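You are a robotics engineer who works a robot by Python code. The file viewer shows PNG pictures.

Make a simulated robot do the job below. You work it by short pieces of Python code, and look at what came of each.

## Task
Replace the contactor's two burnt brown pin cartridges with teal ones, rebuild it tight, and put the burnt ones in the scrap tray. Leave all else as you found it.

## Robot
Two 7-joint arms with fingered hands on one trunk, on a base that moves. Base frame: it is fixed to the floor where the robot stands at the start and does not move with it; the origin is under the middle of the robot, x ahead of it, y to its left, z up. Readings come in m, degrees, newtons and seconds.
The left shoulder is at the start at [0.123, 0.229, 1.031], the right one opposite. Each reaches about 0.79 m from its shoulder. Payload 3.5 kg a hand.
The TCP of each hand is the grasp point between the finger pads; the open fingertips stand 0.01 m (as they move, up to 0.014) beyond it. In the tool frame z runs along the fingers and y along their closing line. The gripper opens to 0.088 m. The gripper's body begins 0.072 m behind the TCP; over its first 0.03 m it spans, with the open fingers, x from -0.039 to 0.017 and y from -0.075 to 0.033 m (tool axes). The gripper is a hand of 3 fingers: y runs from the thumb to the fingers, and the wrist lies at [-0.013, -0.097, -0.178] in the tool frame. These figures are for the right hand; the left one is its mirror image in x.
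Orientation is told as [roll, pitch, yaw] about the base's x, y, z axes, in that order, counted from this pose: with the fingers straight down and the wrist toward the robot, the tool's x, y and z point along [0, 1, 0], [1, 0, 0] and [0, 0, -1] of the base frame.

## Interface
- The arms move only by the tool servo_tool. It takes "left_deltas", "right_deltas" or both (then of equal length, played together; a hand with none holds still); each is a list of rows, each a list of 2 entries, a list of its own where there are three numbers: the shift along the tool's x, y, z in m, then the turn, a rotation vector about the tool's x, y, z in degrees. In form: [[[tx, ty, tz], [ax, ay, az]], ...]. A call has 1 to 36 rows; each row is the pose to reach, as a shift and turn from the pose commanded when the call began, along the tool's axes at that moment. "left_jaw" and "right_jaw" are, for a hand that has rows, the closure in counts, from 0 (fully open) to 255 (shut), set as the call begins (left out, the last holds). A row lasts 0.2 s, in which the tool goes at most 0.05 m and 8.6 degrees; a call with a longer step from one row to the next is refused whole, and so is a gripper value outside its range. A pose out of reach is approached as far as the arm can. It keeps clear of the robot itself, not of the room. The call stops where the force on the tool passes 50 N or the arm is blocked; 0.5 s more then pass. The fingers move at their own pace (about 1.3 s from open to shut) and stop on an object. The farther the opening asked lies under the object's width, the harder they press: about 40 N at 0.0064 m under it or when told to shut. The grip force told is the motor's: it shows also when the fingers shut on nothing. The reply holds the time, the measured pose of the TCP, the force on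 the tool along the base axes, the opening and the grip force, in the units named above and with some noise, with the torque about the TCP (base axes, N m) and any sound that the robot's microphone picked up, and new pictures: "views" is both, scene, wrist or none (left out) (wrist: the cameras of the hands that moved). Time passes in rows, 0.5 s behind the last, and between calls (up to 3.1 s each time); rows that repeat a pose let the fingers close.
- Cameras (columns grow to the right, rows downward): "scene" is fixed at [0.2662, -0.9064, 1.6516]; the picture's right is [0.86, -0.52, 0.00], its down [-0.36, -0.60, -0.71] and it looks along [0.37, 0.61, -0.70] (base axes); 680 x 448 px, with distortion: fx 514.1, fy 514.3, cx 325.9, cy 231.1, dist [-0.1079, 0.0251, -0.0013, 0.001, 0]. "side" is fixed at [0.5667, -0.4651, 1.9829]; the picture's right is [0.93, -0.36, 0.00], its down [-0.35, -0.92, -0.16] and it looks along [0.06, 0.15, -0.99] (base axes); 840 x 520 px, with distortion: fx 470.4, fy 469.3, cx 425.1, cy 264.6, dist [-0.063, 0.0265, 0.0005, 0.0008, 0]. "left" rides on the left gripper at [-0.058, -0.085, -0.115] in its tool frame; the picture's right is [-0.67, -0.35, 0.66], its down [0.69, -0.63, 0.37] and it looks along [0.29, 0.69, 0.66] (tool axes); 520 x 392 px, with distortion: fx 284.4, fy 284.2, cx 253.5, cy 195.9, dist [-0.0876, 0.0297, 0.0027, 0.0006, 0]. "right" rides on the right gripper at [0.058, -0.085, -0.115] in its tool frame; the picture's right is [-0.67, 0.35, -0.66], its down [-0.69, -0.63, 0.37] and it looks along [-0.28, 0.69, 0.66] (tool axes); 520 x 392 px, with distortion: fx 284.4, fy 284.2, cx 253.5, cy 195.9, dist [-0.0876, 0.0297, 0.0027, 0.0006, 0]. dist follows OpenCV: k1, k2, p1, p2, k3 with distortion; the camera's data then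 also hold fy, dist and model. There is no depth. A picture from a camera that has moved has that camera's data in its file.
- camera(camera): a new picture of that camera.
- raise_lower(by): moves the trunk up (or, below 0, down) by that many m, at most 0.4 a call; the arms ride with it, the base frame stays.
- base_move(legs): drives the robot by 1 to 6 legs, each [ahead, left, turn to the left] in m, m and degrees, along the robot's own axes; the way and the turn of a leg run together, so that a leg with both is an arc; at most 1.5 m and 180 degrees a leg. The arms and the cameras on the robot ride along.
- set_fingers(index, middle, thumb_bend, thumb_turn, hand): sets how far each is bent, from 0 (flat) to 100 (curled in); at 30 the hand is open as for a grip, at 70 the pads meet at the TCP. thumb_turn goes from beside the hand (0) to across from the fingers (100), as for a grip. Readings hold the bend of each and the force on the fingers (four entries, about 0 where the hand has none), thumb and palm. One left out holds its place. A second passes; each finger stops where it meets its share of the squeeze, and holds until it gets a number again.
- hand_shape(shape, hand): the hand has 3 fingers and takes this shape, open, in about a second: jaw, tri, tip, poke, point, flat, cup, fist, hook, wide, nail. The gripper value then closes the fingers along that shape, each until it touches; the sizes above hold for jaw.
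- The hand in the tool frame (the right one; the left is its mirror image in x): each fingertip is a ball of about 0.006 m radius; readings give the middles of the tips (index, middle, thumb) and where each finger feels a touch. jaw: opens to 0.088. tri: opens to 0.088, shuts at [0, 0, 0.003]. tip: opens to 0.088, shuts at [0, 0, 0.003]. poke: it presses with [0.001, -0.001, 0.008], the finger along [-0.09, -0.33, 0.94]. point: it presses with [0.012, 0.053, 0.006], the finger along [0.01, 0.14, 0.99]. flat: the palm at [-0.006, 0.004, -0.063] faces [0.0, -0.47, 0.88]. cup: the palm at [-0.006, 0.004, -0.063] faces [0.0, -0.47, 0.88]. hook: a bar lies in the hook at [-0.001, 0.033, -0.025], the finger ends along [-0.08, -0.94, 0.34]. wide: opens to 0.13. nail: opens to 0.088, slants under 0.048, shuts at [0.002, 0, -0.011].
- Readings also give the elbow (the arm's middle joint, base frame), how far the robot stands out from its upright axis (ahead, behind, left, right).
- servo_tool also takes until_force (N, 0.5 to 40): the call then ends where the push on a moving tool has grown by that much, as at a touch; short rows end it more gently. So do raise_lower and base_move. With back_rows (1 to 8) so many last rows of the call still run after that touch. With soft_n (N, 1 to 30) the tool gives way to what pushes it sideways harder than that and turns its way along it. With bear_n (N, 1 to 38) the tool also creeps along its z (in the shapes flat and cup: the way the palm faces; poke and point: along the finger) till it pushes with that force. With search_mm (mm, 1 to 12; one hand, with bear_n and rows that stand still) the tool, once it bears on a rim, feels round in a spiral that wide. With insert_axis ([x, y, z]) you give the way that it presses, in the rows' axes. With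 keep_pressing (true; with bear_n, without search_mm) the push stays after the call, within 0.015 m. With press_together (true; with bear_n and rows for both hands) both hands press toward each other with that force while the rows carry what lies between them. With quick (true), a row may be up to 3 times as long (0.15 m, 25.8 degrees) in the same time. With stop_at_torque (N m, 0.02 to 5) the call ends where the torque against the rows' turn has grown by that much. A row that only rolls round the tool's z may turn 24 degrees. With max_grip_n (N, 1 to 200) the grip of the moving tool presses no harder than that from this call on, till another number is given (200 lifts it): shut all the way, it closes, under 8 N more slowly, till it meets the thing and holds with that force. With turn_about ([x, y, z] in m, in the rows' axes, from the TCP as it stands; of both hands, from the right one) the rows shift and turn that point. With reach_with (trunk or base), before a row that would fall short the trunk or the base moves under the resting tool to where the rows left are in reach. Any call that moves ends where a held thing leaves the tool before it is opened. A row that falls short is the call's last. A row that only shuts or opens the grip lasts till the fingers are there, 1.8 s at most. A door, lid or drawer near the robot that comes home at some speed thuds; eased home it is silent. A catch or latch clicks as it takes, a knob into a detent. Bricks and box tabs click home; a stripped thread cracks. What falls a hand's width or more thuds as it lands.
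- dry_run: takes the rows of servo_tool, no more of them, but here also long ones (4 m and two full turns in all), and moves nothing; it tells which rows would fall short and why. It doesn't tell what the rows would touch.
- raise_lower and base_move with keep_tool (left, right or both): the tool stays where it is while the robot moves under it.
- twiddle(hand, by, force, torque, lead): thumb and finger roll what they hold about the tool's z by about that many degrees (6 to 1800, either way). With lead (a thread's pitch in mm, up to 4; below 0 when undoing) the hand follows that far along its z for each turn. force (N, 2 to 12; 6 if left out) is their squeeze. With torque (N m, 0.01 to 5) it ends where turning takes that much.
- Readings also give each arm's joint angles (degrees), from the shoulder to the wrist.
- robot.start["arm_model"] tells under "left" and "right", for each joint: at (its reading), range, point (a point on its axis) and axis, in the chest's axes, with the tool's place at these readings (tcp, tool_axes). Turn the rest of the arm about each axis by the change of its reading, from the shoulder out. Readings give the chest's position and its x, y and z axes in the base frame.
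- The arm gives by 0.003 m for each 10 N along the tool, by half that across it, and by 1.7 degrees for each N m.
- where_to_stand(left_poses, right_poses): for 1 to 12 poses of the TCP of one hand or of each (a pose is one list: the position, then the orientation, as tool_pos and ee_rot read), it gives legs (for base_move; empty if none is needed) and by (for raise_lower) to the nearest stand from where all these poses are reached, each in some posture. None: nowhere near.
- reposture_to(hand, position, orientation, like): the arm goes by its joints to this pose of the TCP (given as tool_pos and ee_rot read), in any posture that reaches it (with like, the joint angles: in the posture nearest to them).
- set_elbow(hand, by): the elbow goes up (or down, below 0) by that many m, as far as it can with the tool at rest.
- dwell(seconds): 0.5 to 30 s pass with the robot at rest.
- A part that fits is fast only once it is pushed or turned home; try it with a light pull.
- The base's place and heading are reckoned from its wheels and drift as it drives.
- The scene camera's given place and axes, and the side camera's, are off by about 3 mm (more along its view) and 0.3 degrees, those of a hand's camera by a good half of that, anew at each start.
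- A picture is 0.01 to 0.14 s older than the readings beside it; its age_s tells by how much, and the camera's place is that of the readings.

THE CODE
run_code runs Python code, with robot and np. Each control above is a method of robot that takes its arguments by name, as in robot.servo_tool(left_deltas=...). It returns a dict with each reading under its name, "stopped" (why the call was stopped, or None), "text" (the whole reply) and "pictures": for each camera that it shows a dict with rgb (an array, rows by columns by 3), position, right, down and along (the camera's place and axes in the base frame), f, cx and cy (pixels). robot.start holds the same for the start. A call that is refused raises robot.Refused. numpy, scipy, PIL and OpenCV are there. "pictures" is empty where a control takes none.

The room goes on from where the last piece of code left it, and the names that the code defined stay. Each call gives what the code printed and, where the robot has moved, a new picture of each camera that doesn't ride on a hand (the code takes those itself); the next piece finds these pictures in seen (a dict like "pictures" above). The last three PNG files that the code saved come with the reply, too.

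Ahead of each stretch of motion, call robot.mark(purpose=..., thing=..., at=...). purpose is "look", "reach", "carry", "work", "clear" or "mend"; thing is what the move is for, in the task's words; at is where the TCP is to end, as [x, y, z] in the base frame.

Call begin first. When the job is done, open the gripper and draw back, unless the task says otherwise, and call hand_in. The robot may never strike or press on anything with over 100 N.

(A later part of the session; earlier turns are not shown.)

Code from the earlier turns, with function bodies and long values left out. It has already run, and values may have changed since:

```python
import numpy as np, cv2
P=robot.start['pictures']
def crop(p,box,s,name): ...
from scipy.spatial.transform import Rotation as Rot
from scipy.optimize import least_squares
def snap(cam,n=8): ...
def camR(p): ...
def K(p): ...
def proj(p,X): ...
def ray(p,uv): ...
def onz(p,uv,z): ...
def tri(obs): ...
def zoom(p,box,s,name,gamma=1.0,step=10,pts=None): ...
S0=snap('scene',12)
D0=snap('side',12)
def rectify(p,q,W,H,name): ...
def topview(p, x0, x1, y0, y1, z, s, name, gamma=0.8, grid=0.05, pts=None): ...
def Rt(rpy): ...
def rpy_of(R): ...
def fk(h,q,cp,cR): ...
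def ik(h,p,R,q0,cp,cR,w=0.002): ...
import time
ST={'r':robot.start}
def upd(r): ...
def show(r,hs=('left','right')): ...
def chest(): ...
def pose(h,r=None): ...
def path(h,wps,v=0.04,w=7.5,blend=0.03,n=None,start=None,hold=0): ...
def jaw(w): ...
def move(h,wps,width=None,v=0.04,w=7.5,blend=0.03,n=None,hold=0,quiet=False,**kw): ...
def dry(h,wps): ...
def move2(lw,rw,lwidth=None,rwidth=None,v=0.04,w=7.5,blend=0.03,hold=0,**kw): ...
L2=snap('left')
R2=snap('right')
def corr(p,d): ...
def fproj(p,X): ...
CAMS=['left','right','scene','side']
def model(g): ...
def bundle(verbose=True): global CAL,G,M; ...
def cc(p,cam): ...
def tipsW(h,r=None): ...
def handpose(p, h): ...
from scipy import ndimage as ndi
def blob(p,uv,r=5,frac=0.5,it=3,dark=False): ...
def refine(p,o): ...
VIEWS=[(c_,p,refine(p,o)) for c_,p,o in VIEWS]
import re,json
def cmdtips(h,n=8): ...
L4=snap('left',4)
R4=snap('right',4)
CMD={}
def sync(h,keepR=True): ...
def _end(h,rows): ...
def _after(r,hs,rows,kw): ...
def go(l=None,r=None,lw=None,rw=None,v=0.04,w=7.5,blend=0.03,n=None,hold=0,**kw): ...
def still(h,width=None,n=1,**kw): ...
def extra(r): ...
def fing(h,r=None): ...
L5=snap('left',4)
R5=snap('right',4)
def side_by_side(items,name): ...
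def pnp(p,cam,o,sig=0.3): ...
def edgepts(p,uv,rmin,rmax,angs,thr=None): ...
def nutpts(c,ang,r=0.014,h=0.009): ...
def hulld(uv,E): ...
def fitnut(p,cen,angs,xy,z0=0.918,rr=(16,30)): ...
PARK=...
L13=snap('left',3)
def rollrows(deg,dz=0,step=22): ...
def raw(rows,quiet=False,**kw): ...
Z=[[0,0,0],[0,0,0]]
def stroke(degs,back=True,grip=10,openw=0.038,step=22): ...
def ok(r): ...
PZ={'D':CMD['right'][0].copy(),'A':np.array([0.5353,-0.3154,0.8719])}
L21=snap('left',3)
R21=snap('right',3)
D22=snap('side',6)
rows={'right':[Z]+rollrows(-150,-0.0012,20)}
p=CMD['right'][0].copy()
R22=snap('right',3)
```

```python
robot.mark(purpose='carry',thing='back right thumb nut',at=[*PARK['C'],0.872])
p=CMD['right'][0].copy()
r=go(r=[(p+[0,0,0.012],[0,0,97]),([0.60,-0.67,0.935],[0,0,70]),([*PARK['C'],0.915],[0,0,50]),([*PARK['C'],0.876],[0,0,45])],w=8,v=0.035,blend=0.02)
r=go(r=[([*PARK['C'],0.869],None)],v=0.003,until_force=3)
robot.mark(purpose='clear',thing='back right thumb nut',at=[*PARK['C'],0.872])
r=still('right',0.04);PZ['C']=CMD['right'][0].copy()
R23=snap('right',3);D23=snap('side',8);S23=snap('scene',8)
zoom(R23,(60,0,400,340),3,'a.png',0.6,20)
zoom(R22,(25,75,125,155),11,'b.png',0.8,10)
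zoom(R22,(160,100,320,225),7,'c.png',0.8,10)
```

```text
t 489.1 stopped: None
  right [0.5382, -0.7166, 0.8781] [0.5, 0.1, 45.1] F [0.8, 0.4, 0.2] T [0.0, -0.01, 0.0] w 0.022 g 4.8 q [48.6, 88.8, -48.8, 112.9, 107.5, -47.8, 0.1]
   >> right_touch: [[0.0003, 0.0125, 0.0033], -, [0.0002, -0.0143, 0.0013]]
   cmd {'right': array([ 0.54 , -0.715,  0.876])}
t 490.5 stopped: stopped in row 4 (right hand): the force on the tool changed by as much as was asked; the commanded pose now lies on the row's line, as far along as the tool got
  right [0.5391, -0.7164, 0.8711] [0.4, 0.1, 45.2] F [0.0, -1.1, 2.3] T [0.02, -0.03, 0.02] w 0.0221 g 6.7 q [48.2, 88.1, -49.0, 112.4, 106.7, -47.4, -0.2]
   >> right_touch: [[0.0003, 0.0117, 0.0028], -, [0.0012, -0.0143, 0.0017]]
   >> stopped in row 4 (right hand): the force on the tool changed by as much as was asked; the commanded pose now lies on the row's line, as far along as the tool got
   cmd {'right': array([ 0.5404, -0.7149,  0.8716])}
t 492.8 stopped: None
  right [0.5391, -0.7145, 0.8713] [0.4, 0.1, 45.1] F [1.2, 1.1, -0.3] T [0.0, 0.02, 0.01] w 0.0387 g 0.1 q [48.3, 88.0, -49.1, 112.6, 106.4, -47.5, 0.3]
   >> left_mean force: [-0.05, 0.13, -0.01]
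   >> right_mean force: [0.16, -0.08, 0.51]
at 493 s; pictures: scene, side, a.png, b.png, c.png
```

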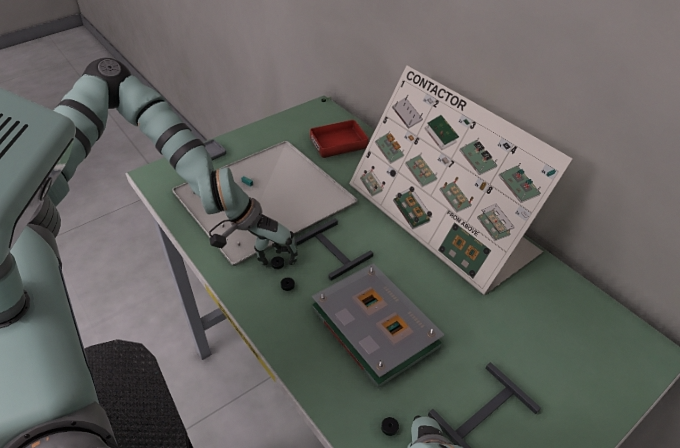

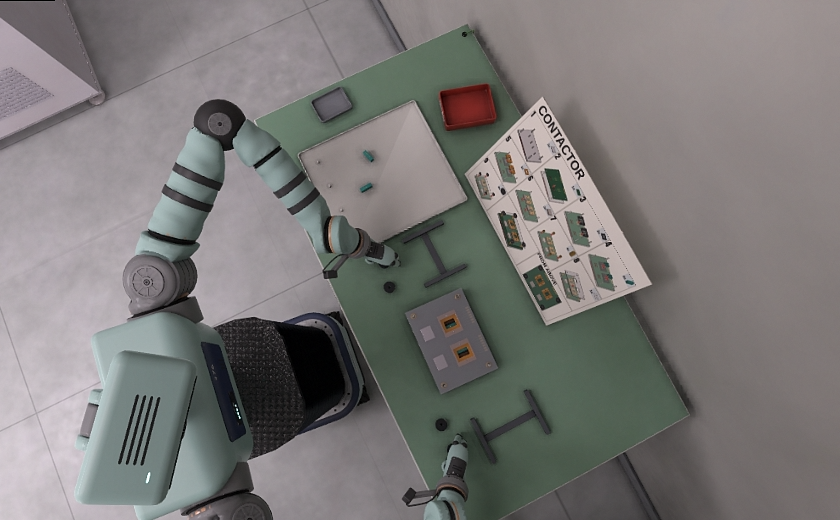

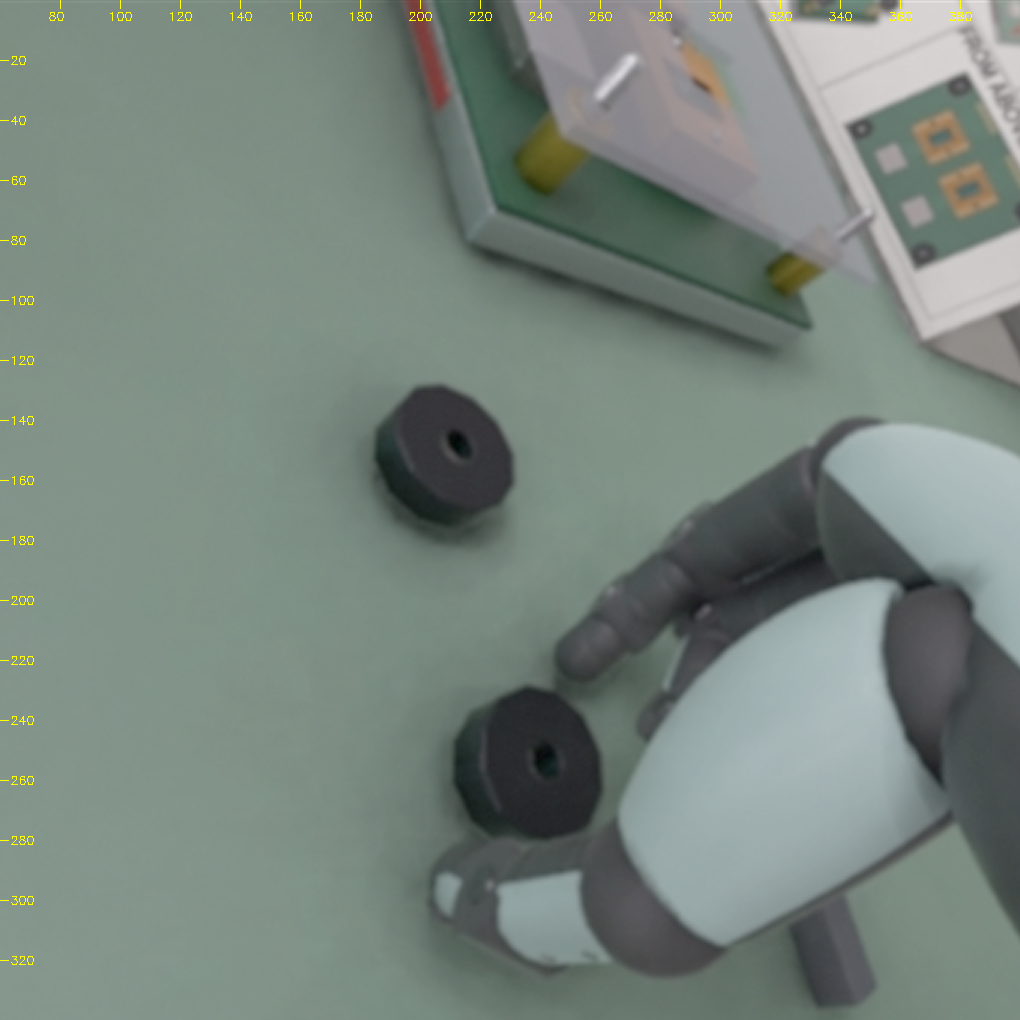

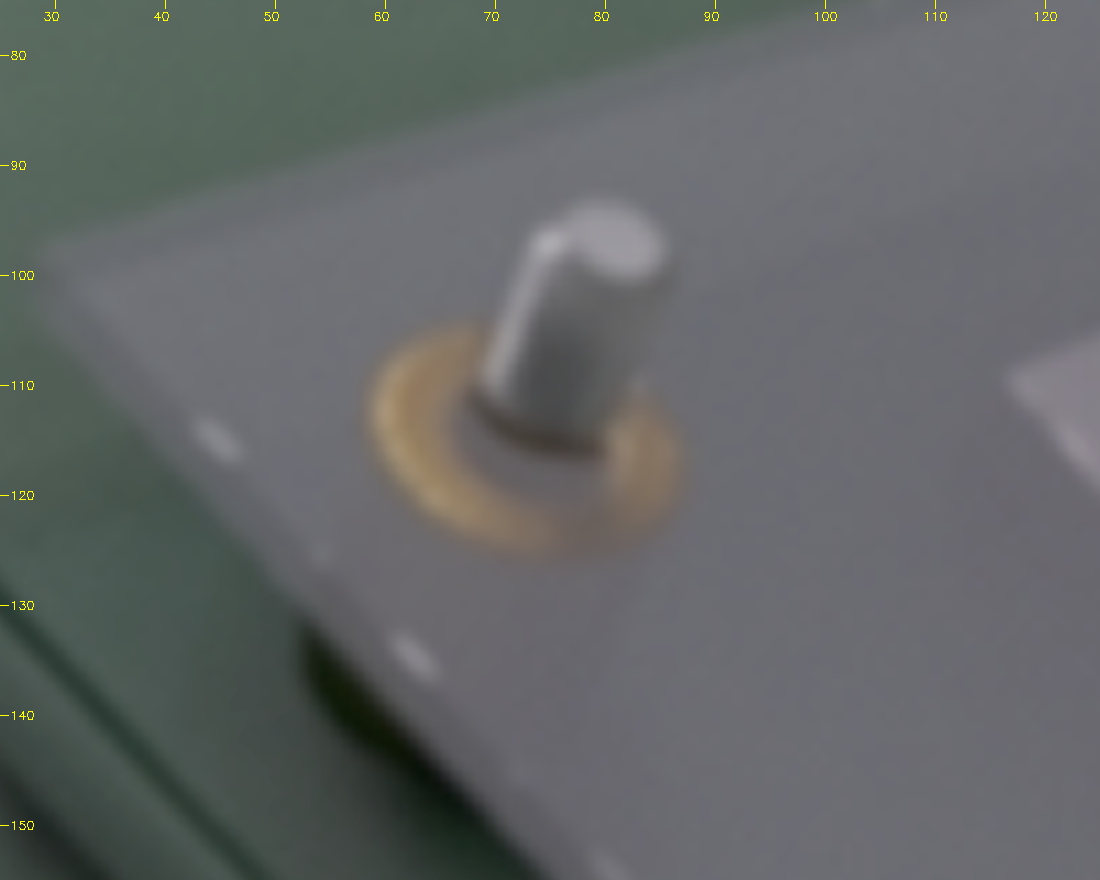

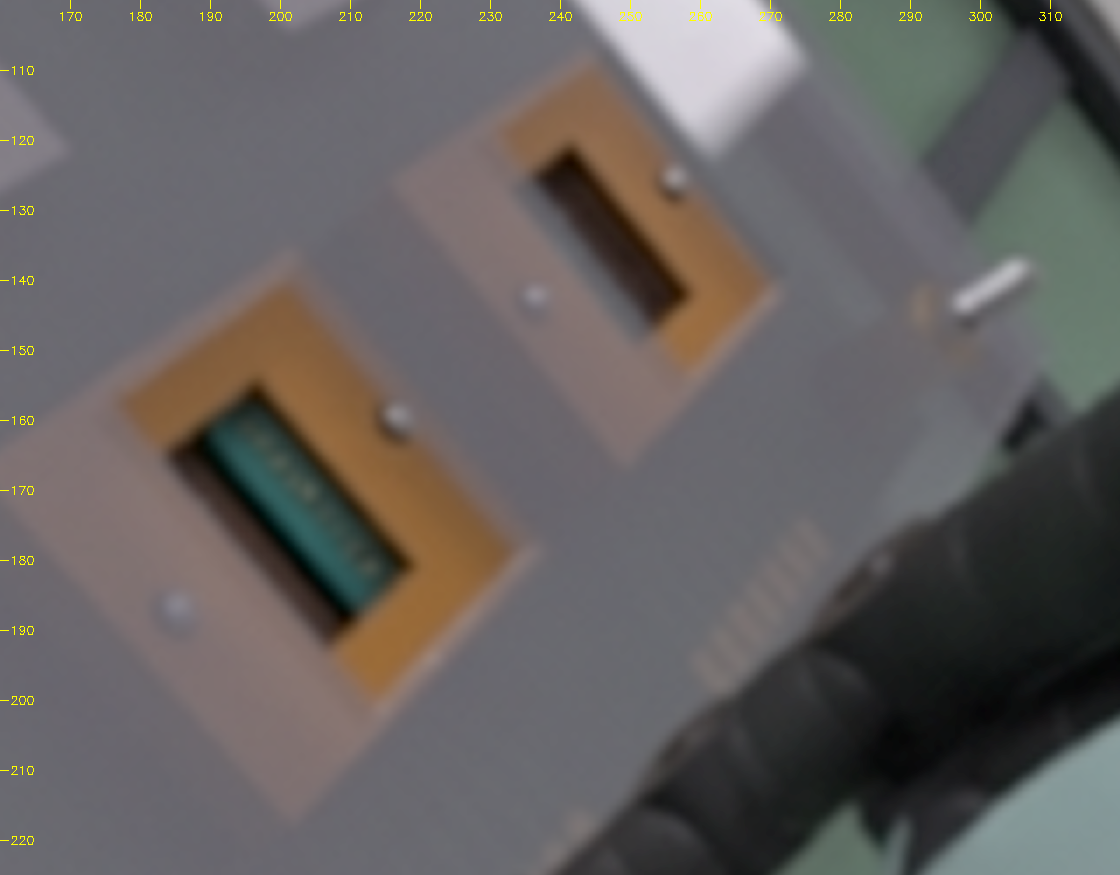

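```python
G0=G.copy()
def loc2w(v,g=None):
    g=G if g is None else g
    return np.array([g[0],g[1],0])+Rot.from_euler('z',g[2]).apply(np.array(v,float))
def w2loc(X,g=None):
    g=G if g is None else g
    return Rot.from_euler('z',-g[2]).apply(np.array(X,float)-[g[0],g[1],0])
def regist(pa,pb,cam,z,locpts,g):
    """planar shift of the contactor between two pictures of a fixed camera; locpts: local sample points"""
    qa=cc(pa,cam);A=ndi.gaussian_filter(pa['rgb'].astype(float),(0.6,0.6,0));B=ndi.gaussian_filter(pb['rgb'].astype(float),(0.6,0.6,0))
    def samp(I,gg):
        uv=fproj(qa,loc2w(locpts,gg));return np.stack([ndi.map_coordinates(I[...,k],[uv[:,1],uv[:,0]],order=1) for k in range(3)],1)
    a=samp(A,g)
    def res(x):
        b=samp(B,g[:3]+x[:3]);return (b*(1+x[3:6])+x[6]*100-a).ravel()
    s=least_squares(res,np.zeros(7),x_scale=[1e-3,1e-3,1e-2,.1,.1,.1,.1],diff_step=None,loss='soft_l1',f_scale=4,jac='3-point')
    return g[:3]+s.x[:3]
gx,gy=np.meshgrid(np.arange(-0.062,0.066,0.002),np.arange(-0.068,0.069,0.002))
LP=np.stack([gx.ravel(),gy.ravel(),np.full(gx.size,0.893)],1)
for a,b,cam in((D0,D23,'side'),(S0,S23,'scene')):
    g=regist(a,b,cam,0.893,LP,G0);print(cam,g,np.degrees(g[2]),g-G0[:3])
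def fitpose(views,g0=None,prior=None):
    g0=(G if g0 is None else g0).copy()
    def res(x):
        g=g0.copy();g[:3]=x[:3];m=model(g);out=[]
        for i,(cam,p,o) in enumerate(views):
            q=corr(p,CAL[cam]+x[3+6*i:9+6*i]);ks=list(o)
            out.append(((fproj(q,np.array([m[k] for k in ks]))-np.array([o[k] for k in ks]))/0.35).ravel())
            out.append(x[3+6*i:9+6*i]/np.repeat([0.0007,0.0018],3))
        return np.concatenate(out)
    s=least_squares(res,np.r_[g0[:3],np.zeros(6*len(views))],x_scale=1e-3)
    print('fitpose',s.x[:3],np.degrees(s.x[2]),'cost',2*s.cost)
    return s.x[:3],[corr(p,CAL[cam]+s.x[3+6*i:9+6*i]) for i,(cam,p,o) in enumerate(views)]
g,qs=fitpose([('right',R22,{'B':(306,138.3),'D':(80.8,96.8),'d1':(256.3,125.6),'d2':(236.5,142.2),'d3':(216.7,159.6),'d4':(185,187)})])
gg=G.copy();gg[:3]=g;q=qs[0]
def circ(c,r,n=24): return np.array([c+[r*np.cos(a),r*np.sin(a),0] for a in np.linspace(0,2*np.pi,n,endpoint=False)])
Dc=model(gg)['D']
pts=np.r_[circ(Dc,0.003,12),circ(Dc*[1,1,0]+[0,0,0.906],0.0033,16),circ(Dc*[1,1,0]+[0,0,0.902],0.007),loc2w([[-0.072,-0.1,z] for z in(0.900,0.902,0.904,0.906)],gg),loc2w([[-0.04,-0.1,z] for z in(0.900,0.902,0.904,0.906)],gg)]
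zoom(R22,(20,75,125,165),10,'b.png',0.8,10,fproj(q,pts))
zoom(R23,(200,0,360,120),7,'a.png',0.8,10)
```

```text
side [ 0.6232 -0.4844  0.053 ] 3.034523558545073 [-0.0006  0.0003  0.0064]
scene [ 0.6232 -0.4844  0.0538] 3.080463005160141 [-0.0006  0.0003  0.0072]
fitpose [ 0.6213 -0.486   0.0531] 3.043899722303062 cost 23.59590250073653
at 493 s; pictures: b.png, a.png
```

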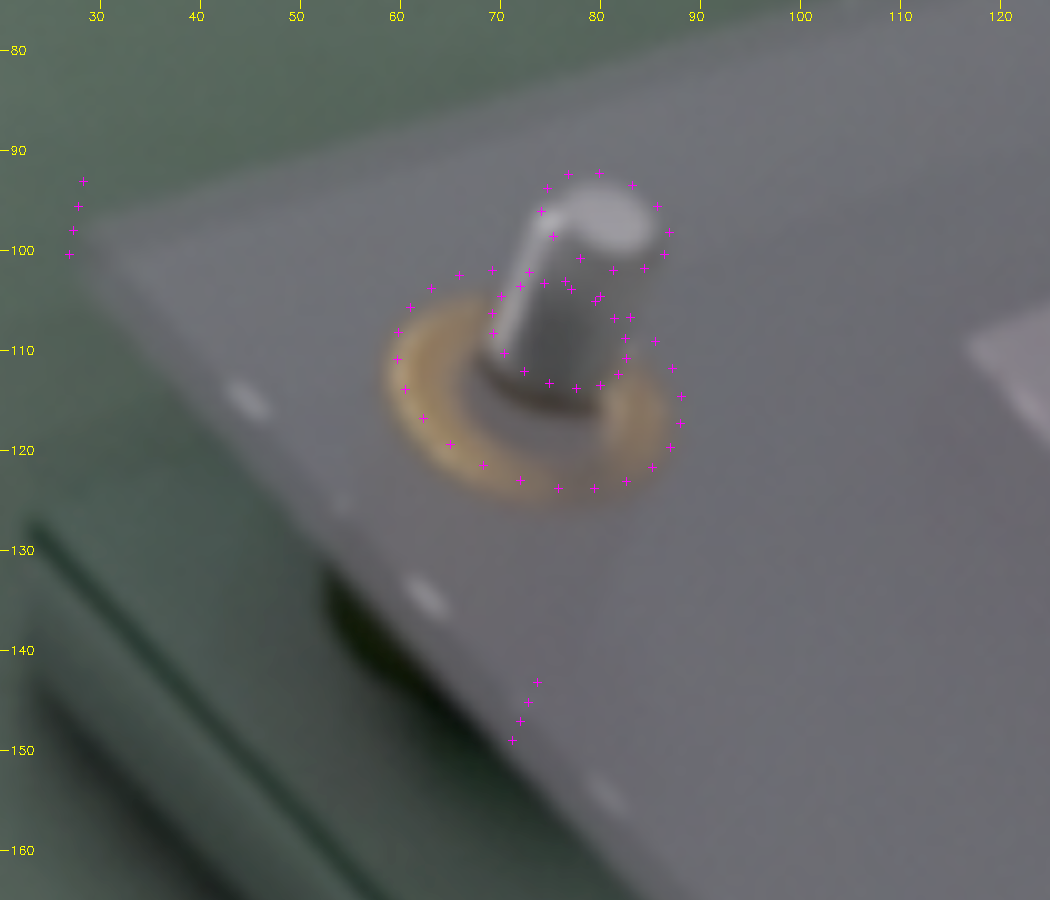

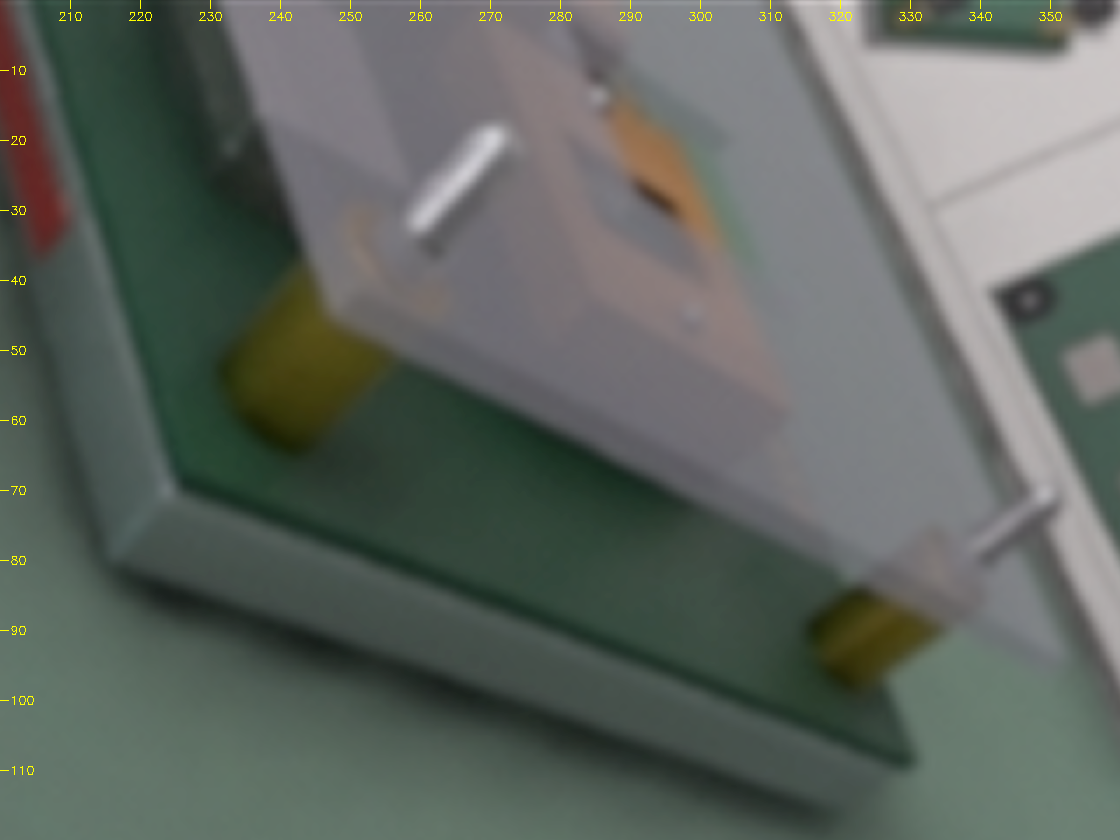

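```python
G[:3]=[0.6232,-0.4844,0.0533];M=model(G);TH=np.degrees(G[2])
pc=loc2w([0.0115,0,0.9055])
robot.mark(purpose='reach',thing='clear cover',at=pc.tolist())
r=go(r=[([*PARK['C'],0.925],[0,0,50]),([0.59,-0.60,0.955],[0,0,75]),([*pc[:2],0.945],[0,0,90+TH])],
     l=[([*PARK['B'],0.92],None),([0.55,-0.29,0.955],[0,0,-25])],w=8,blend=0.025)
r=upd(robot.hand_shape(shape='jaw',hand='right'));show(r);fing('right')
R24=snap('right',4);L24=snap('left',4)
zoom(R24,(30,0,430,392),3,'a.png',0.6,20,proj(cc(R24,'right'),list(M.values())))
zoom(L24,(200,0,520,300),3,'b.png',0.6,20,proj(cc(L24,'left'),list(M.values())))
```

```text
t 495.7 stopped: None
  left [0.5487, -0.2886, 0.9543] [0.1, -0.2, -24.9] F [-0.5, -1.0, -0.2] T [0.01, 0.0, 0.04] w 0.0388 g 0.0 q [116.0, 70.5, -105.8, 125.8, 76.9, -53.8, 84.7]
  right [0.6334, -0.4849, 0.946] [0.5, -0.4, 93.1] F [0.3, -0.8, -0.7] T [0.03, -0.03, 0.01] w 0.0387 g 0.1 q [82.1, 41.3, -53.1, 71.5, 132.2, -90.2, -24.3]
   cmd {'left': array([ 0.55 , -0.29 ,  0.955]), 'right': array([ 0.6347, -0.4838,  0.945 ])}
t 496.6 stopped: None
  left [0.5487, -0.2887, 0.9543] [0.1, -0.2, -24.9] F [-0.1, -0.5, 0.2] T [0.02, -0.04, 0.01] w 0.0388 g 0.1 q [116.0, 70.5, -105.8, 125.9, 76.9, -53.8, 84.7]
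  right [0.6334, -0.485, 0.946] [0.5, -0.4, 93.1] F [-0.2, 0.9, 0.1] T [-0.01, 0.04, 0.01] w 0.0804 g 0.0 q [82.1, 41.3, -53.1, 71.5, 132.2, -90.2, -24.3]
   right tips [[0.0054, 0.0493, 0.0019], [-0.0085, 0.0441, 0.0031], [0.0, -0.0497, 0.0008]] ff [0.0, 0.0, 0.1, 0.0, 0.1, 0.1] bend [31.0, 35.0, 33.0, 98.0]
at 497 s; pictures: scene, side, a.png, b.png
```

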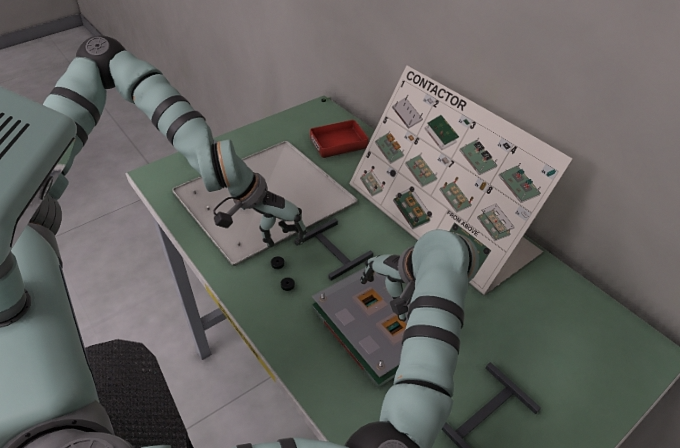

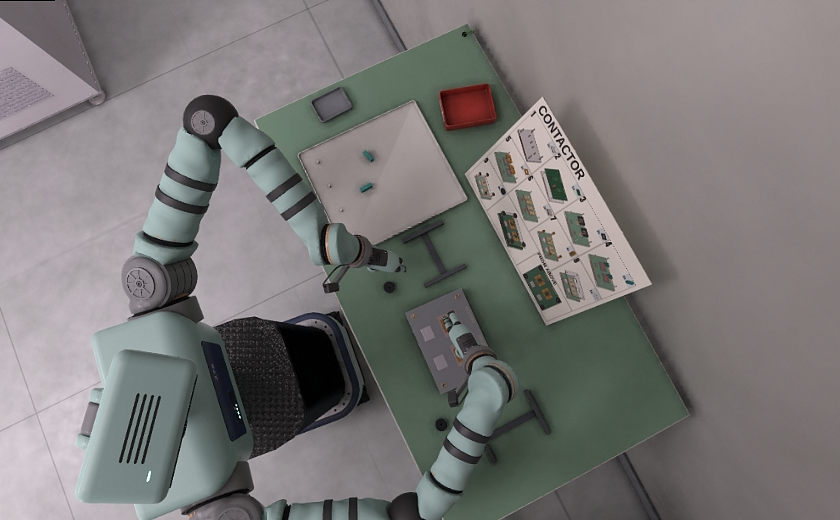

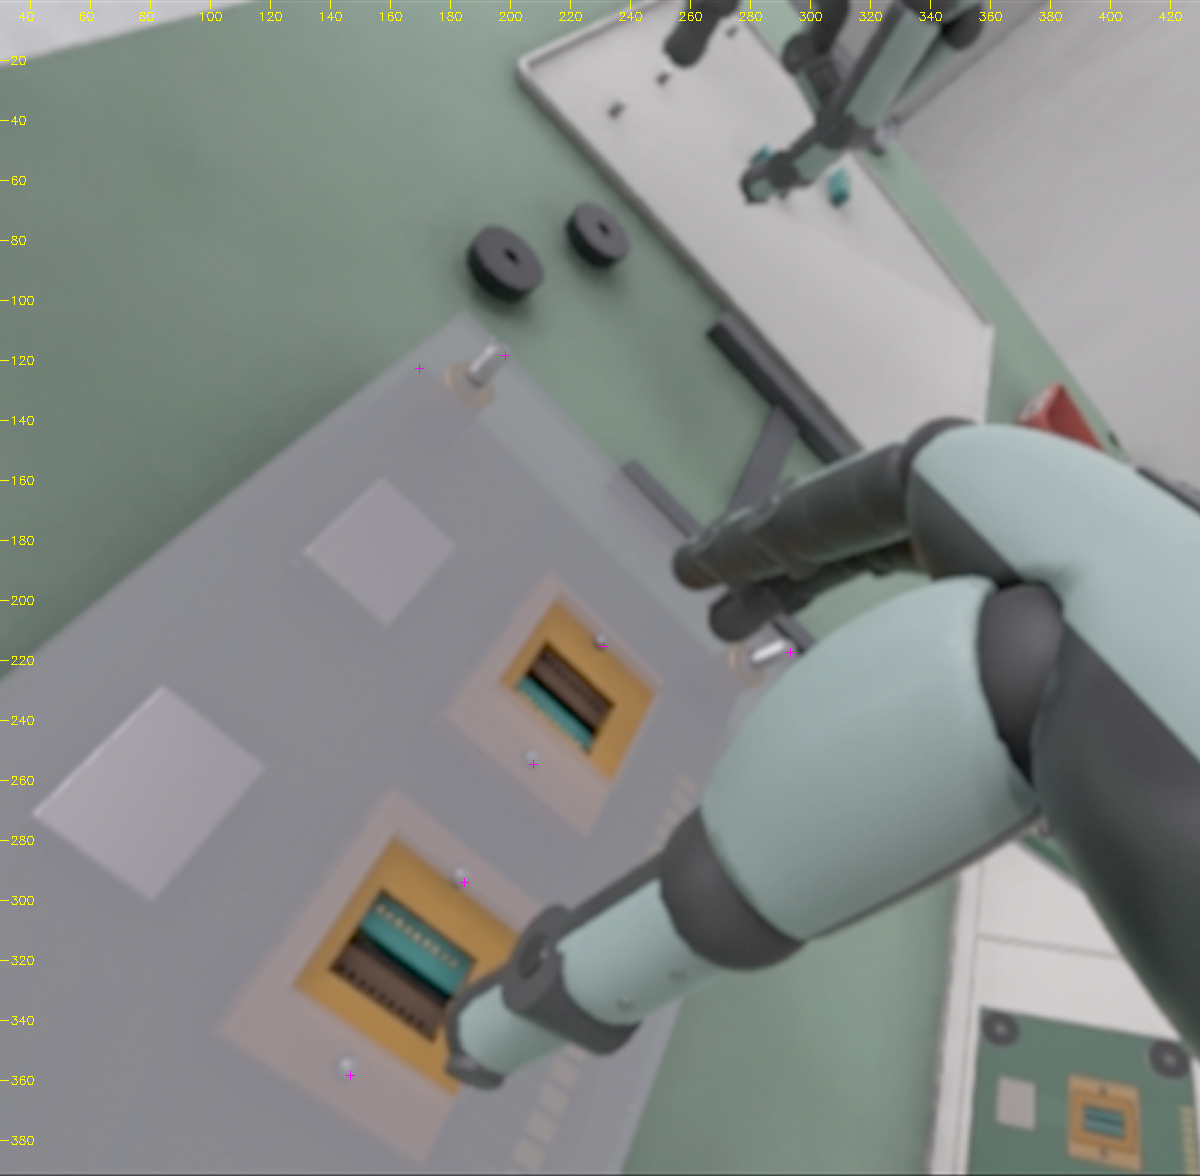

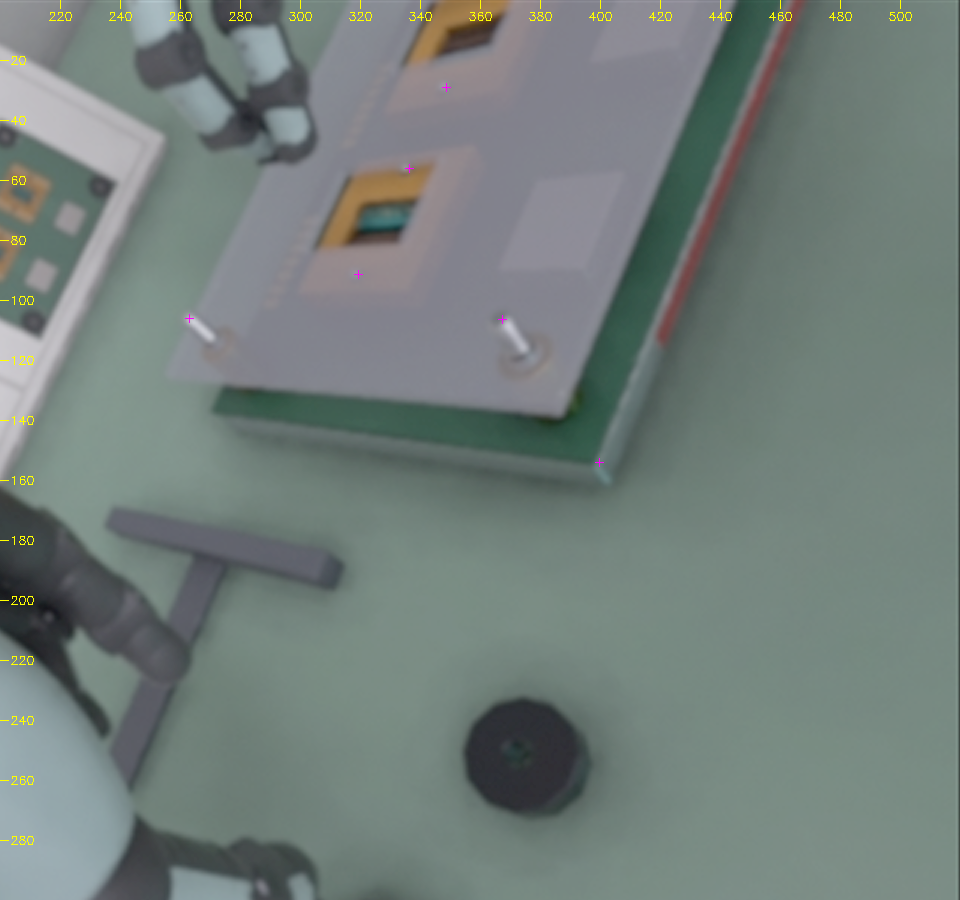

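```python
for h,p in(('left',L24),('right',R24)):
    pp,RR=pose(h);print(h,RR.T@(p['position']-pp),(camR(p)@RR).round(4))
for h in('left','right'):
    pp,RR=pose(h,robot.start);p=P[h];print(h,RR.T@(p['position']-pp),(camR(p)@RR).round(4))
zoom(R24,(130,100,300,370),4,'a.png',0.7,10)
c,cRr=chest()
for h in('left','right'):
    p,R,_=fk(h,ST['r'][h+'_joint angles'],c,cRr);print(h,p,rpy_of(R),pose(h)[0],CMD[h][0],cmdtips(h).mean(0)-(np.array(ST['r'][h+'_fingertips'])@pose(h)[1].T).mean(0))
```

```text
left [-0.0571 -0.085  -0.1164] [[-0.6713 -0.3479  0.6545]
 [ 0.6842 -0.6305  0.3666]
 [ 0.2851  0.6939  0.6613]]
right [ 0.0583 -0.0839 -0.1154] [[-0.6687  0.3495 -0.6563]
 [-0.6861 -0.6302  0.3635]
 [-0.2865  0.6933  0.6612]]
left [-0.0575 -0.0858 -0.1142] [[-0.6712 -0.3492  0.6539]
 [ 0.6849 -0.6295  0.3669]
 [ 0.2835  0.6941  0.6617]]
right [ 0.0576 -0.0863 -0.1151] [[-0.6701  0.3488 -0.6552]
 [-0.6859 -0.6284  0.3669]
 [-0.2838  0.6953  0.6603]]
left [ 0.5464 -0.2871  0.9578] [  0.0115  -0.3987 -24.9035] [ 0.5487 -0.2887  0.9543] [ 0.55  -0.29   0.955] [ 0.5497 -0.2893  0.9556]
right [ 0.6323 -0.4836  0.9497] [ 0.1974 -0.2322 93.0061] [ 0.6334 -0.485   0.946 ] [ 0.6347 -0.4838  0.945 ] [ 0.6349 -0.4834  0.9449]
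at 497 s; pictures: scene, side, a.png
```

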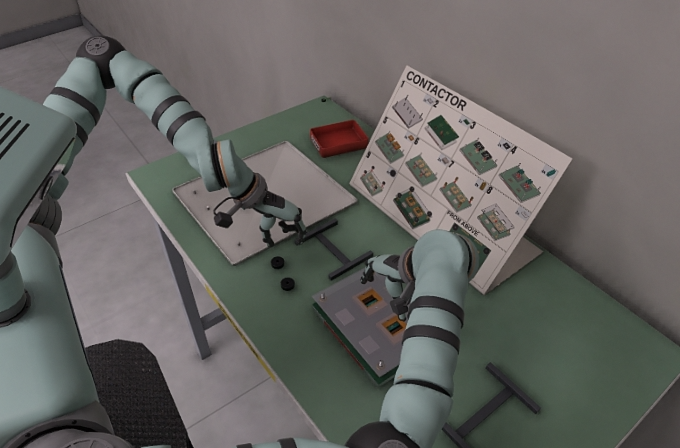

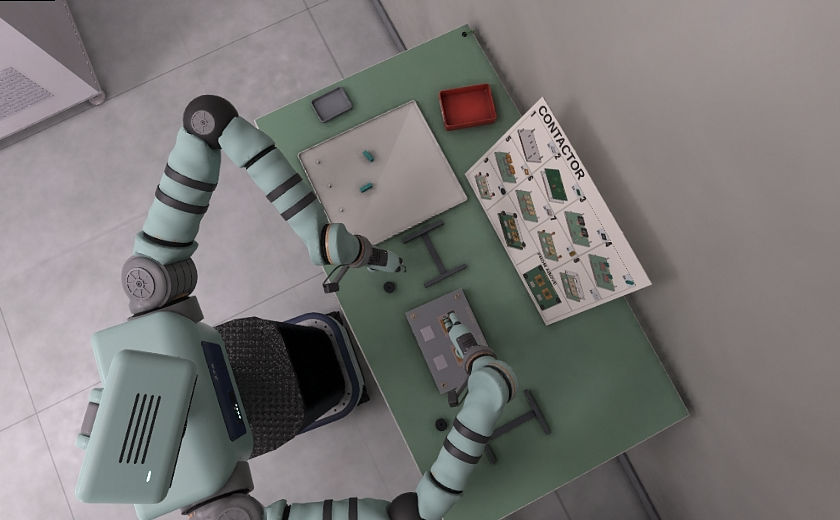

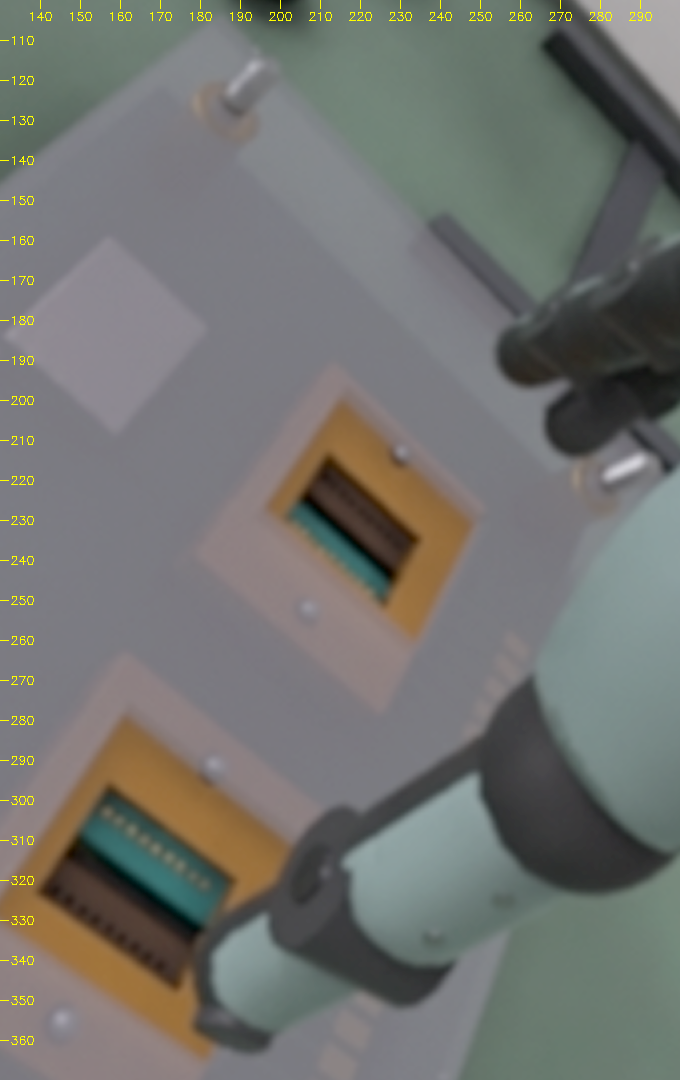

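```python
def drytips(h,row):
    t=robot.dry_run(**{h+'_deltas':[row]})['text']
    if 'every row is in reach' not in t: return None
    return np.array(json.loads(t[t.index('[['):t.index(']]')+2]))
rng=np.random.default_rng(0)
def cmdpose(h,n=24):
    p0,R0_=CMD[h];f0=np.array(ST['r'][h+'_fingertips']);D=[]
    for i in range(n):
        sh=np.r_[rng.uniform(-0.06,0.06,2),rng.uniform(-0.1,0.0)];rv=np.r_[rng.uniform(-10,10,2),rng.uniform(-35,35)]
        T=drytips(h,[sh.tolist(),rv.tolist()])
        if T is not None:D.append((sh,Rot.from_rotvec(np.radians(rv)).as_matrix(),T))
    def res(x):
        R=R0_@Rot.from_rotvec(x[3:6]).as_matrix();f=f0+x[6:].reshape(3,3)
        return np.concatenate([((p0+x[:3]+(sh+f@Q.T)@R.T)-T).ravel()/0.0003 for sh,Q,T in D]+[x[6:]/0.0005])
    s=least_squares(res,np.zeros(15),x_scale=1e-3)
    p=p0+s.x[:3];R=R0_@Rot.from_rotvec(s.x[3:6]).as_matrix()
    print(h,'cmdpose',p,rpy_of(R).round(2),'rms',np.sqrt(np.mean(s.fun**2)).round(2),len(D))
    CMD[h]=(p,R);return p,R
t0=time.time();cmdpose('left');cmdpose('right');print(time.time()-t0)
MR={'right':np.array([[-0.6695,0.349,-0.6557],[-0.686,-0.6293,0.3652],[-0.285,0.6943,0.661]])}
u,s_,vt=np.linalg.svd(MR['right']);MR['right']=u@vt
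MR['left']=np.diag([-1,1,1.])@MR['right']@np.diag([-1,1,1.])
MOUNT={'left':np.array([-0.0578,-0.0855,-0.1152]),'right':np.array([0.0578,-0.0855,-0.1152])}
print(MR['left'])
def atcmd(p,h,pose_=None):
    pp,RR=pose_ or CMD[h];q=dict(p);q['position']=pp+RR@MOUNT[h];q['right'],q['down'],q['along']=MR[h]@RR.T;return q
def tcp_of(q,h):
    """TCP pose from a true camera pose"""
    d=CAL[h];Rn=Rot.from_rotvec(d[3:]).as_matrix()@camR(q);pn=q['position']-Rn.T@d[:3]
    RR=Rn.T@MR[h];return pn-RR@MOUNT[h],RR
o24={'A':(195.8,116.8),'d1':(230.3,213.3),'d2':(207,252),'d3':(183.3,291.8),'d4':(145.3,355.3),'B':(291.5,215.5)}
for nm,pp in(('reported',R24),('cmd',atcmd(R24,'right'))):
    print(nm,{k:np.round(fproj(cc(pp,'right'),M[k])[0]-uv,1).tolist() for k,uv in o24.items()})
    q=pnp(pp,'right',o24);a,b=tcp_of(q,'right');print(a,rpy_of(b))
```

```text
left cmdpose [ 0.5497 -0.2892  0.9558] [  0.05  -0.19 -24.86] rms 0.94 24
right cmdpose [ 0.6347 -0.4842  0.9451] [ 0.18 -0.05 92.95] rms 1.01 23
7.568505048751831
[[-0.6695 -0.3492  0.6556]
 [ 0.6859 -0.6293  0.3653]
 [ 0.2851  0.6943  0.6608]]
reported {'A': [2.4, 1.5], 'd1': [0.7, 2.0], 'd2': [0.8, 2.5], 'd3': [1.3, 2.1], 'd4': [1.4, 3.1], 'B': [1.9, 1.9]}
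pnp [ 0.0009  0.0011 -0.0006 -0.0017  0.0013  0.0026] 0.72
[ 0.6346 -0.4845  0.9468] [ 0.4363 -0.3617 92.8705]
cmd {'A': [2.2, -2.1], 'd1': [0.5, -1.0], 'd2': [0.4, -0.5], 'd3': [0.7, -1.0], 'd4': [0.5, -0.2], 'B': [2.0, -0.7]}
pnp [ 0.0008 -0.0006 -0.0014  0.0007  0.0013  0.0038] 0.84
[ 0.6344 -0.4843  0.9469] [ 0.2942 -0.1892 92.8048]
at 497 s; pictures: scene, side
```

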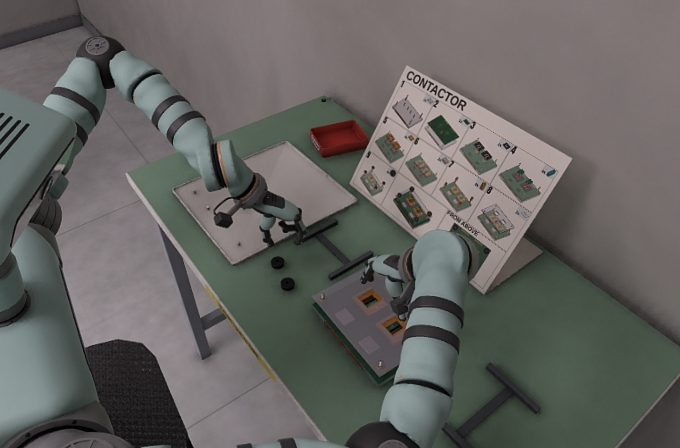

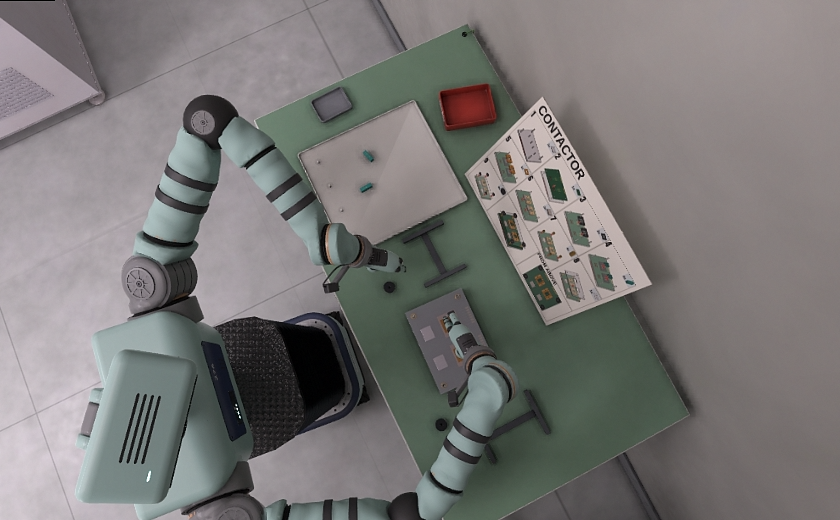

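```python
def auto(p,cam,keys,g,pq=None):
    m=model(g);q=pq or cc(p,cam);o={}
    for k in keys:
        uv=fproj(q,m[k])[0];d=np.linalg.norm(q['position']-m[k])
        o[k]=blob(p,uv,max(3,p['f']*0.0055/d)) if k in 'ABCD' else blob(p,uv,max(3,p['f']*0.003/d))
    return o
V2=[('right',atcmd(R4,'right',(np.array([0.5716,-0.5728,0.97]),Rt([0,0,30]))),G0,{'A':(94,52.7),'B':(207,65.7),'D':(190,268.3),'d2':(192.7,138.7),'d3':(207.5,169.5),'d4':(226,209.5)}),
('right',atcmd(R5,'right',(np.array([0.5716,-0.5728,0.915]),Rt([0,0,30]))),G0,{'B':(241,24.7),'D':(241.7,249),'d1':(206.5,62.3),'d2':(227.8,104),'d3':(245.3,139.3),'d4':(268,185.3)}),
('left',atcmd(L4,'left',(np.array([0.5625,-0.401,0.9318]),Rt([-0.1,0.1,-30]))),G0,{'A':(282.5,254.5),'D':(372.7,17.5),'C':(262,50.7),'d4':(296.7,82.8),'d3':(280,121.7),'d2':(266.3,155)}),
('left',atcmd(L5,'left',(np.array([0.5636,-0.402,0.915]),Rt([0,0,-30]))),G0,{'A':(266.2,248),'C':(251,39.7),'d4':(286.3,71.5),'d3':(268.7,112),'d2':(254.5,146.3),'brdD':(412,19.7)}),
('left',atcmd(L13,'left',(np.array([0.6759,-0.3968,0.915]),Rt([0,0,-45]))),G0,{'B':(265.7,248.7),'C':(307,23.3),'d1':(363,206.5),'d2':(366.7,140.5),'d3':(369.5,94.7),'d4':(372,47.3)}),
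('right',atcmd(R24,'right'),G.copy(),o24)]
V2=[(c_,p,g,refine(p,o) if p['rgb'] is not R24['rgb'] else o) for c_,p,g,o in V2]
V1=[(c_,p,G0,o) for c_,p,o in VIEWS]
dG=G[:3]-G0[:3]
def bundle2():
    global CAL
    VV=[(v,0.0008,0.002) for v in V1]+[(v,0.0004,0.002) for v in V2];nv=len(VV)
    def res(x):
        cal=x[13:37].reshape(4,6);pv=x[37:].reshape(nv,6);out=[]
        for i,((cam,p,g_,o),sp,sr) in enumerate(VV):
            g=x[:13].copy();g[:3]+=g_[:3]-G0[:3];m=model(g)
            q=corr(p,cal[CAMS.index(cam)]+pv[i]);ks=list(o)
            out.append(((fproj(q,np.array([m[k] for k in ks]))-np.array([o[k] for k in ks]))/0.35).ravel())
            # pose noise acts about the TCP
            if cam in MOUNT:
                lever=-MR[cam]@MOUNT[cam];dt=pv[i][:3]+np.cross(pv[i][3:],lever)
                out.append(np.r_[dt/sp,pv[i][3:]/sr])
            else: out.append(pv[i]/1e-4)
        for cam,p,X,uv in TIPS2:
            out.append((fproj(corr(p,cal[CAMS.index(cam)]),X)[0]-uv)/1.2)
        for j in range(4):
            s=(0.0015,0.003) if j<2 else (0.006,0.006)
            out.append(cal[j]/np.repeat(s,3))
        return np.concatenate(out)
    s=least_squares(res,np.r_[G0,np.zeros(24+6*nv)],x_scale=0.001)
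    C=np.linalg.inv(s.jac.T@s.jac)
    print('cost',2*s.cost,len(s.fun)-len(s.x),s.x[:13],np.degrees(s.x[2]),'\nsd',np.sqrt(np.diag(C))[:25]);print(s.x[13:37].reshape(4,6))
    return s.x
I0=(np.zeros(3),np.eye(3))
TIPS2=[('left',atcmd(L2,'left',I0),np.array([0.0003,0.0314,0.0036]),(251.8,211.8)),('right',atcmd(R2,'right',I0),np.array([0.0,0.0316,0.003]),(257,211.2)),
('left',atcmd(L5,'left',I0),np.array([0,0.0273,0.0032]),(254,217.7)),('right',atcmd(R5,'right',I0),np.array([0.0003,0.0273,0.0032]),(255,217.2))]
xb=bundle2()
for cam,p,X,uv in TIPS2: print(cam,fproj(corr(p,xb[13:37].reshape(4,6)[CAMS.index(cam)]),X)[0]-uv)
```

```text
moved d3 (207.5, 169.5) (np.float64(206.63), np.float64(169.22))
moved d1 (206.5, 62.3) (np.float64(206.74), np.float64(61.38))
moved d4 (296.7, 82.8) (np.float64(296.1), np.float64(81.9))
moved d4 (286.3, 71.5) (np.float64(285.95), np.float64(70.53))
moved d2 (366.7, 140.5) (np.float64(367.43), np.float64(140.04))
cost 108.18474951325574 159 [ 0.6243 -0.4848  0.0467  0.9154  0.0563  0.0854  0.8954  0.0138  0.0161  0.0562  0.8765  0.072   0.0998] 2.6761154345611424 
sd [0.0005 0.0003 0.0019 0.0006 0.0001 0.0002 0.0006 0.0001 0.0001 0.0002 0.0007 0.0003 0.0003 0.0005 0.0005 0.0007 0.0017 0.0016 0.0016 0.0005 0.0005 0.0006
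 0.0019 0.0017 0.0016]
[[ 0.0001 -0.0009  0.0001 -0.0012 -0.0033 -0.0014]
 [-0.0001 -0.0011  0.0013 -0.002   0.0006  0.0009]
 [ 0.      0.0003  0.0004 -0.0001 -0.0012 -0.0011]
 [ 0.0006 -0.0015 -0.0019  0.0016  0.0011  0.0014]]
left [-0.4474  0.7778]
right [-0.1029  0.7438]
left [-0.4558 -1.1422]
right [-1.0747 -0.71  ]
at 497 s; pictures: none, as the robot has not moved
```

```python
G0=xb[:13].copy();G=G0.copy();G[:3]+=dG;M=model(G);TH=np.degrees(G[2]);CAL=dict(zip(CAMS,xb[13:37].reshape(4,6)))
q=pnp(atcmd(R24,'right'),'right',o24);a,b=tcp_of(q,'right');print(a,rpy_of(b),CMD['right'][0],G[:3],TH)
pc=loc2w([0.0115,0,0.9045])
r=go(r=[(pc+[0,0,0.012],[0,0,90+TH])],rw=0.054,v=0.008)
fing('right')
r=go(r=[(pc,[0,0,90+TH])],v=0.005,until_force=4);fing('right')
R25=snap('right',4);L25=snap('left',4)
zoom(R25,(130,100,350,370),4,'a.png',0.6,20,proj(cc(atcmd(R25,'right'),'right'),list(M.values())))
zoom(L25,(270,0,400,130),7,'b.png',0.6,20,proj(cc(atcmd(L25,'left'),'left'),list(M.values())))
```

```text
pnp [ 0.0007 -0.0003 -0.0008  0.0006  0.0007  0.0025] 0.67
[ 0.6347 -0.4842  0.9463] [ 0.2624 -0.139  92.8661] [ 0.6347 -0.4842  0.9451] [ 0.6238 -0.4845  0.0534] 3.0592974920019094
t 498.4 stopped: None
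  right [0.6368, -0.4842, 0.9165] [0.2, 0.0, 93.1] F [0.0, -0.7, -0.4] T [0.0, -0.01, -0.03] w 0.0523 g 0.1 q [79.3, 39.9, -53.2, 70.9, 129.1, -88.0, -27.0]
   cmd {'right': array([ 0.6353, -0.4839,  0.9165])}
   right tips [[0.0048, 0.0325, 0.0041], [-0.0096, 0.033, 0.0031], [0.0001, -0.0314, 0.0027]] ff [0.1, 0.1, 0.1, 0.0, 0.0, 0.1] bend [46.0, 46.0, 47.0, 100.0]
t 499.5 stopped: None
  right [0.636, -0.4842, 0.9038] [0.2, 0.0, 93.1] F [0.3, 0.2, 0.3] T [-0.02, 0.01, -0.01] w 0.053 g 0.1 q [78.1, 39.3, -53.3, 70.6, 127.9, -87.0, -28.0]
   cmd {'right': array([ 0.6348, -0.4839,  0.9045])}
   right tips [[0.0048, 0.0325, 0.0041], [-0.0096, 0.033, 0.0031], [-0.0002, -0.0334, 0.002]] ff [0.0, 0.1, 0.0, 0.1, 0.0, 0.0] bend [46.0, 46.0, 46.0, 100.0]
at 500 s; pictures: scene, side, a.png, b.png
```

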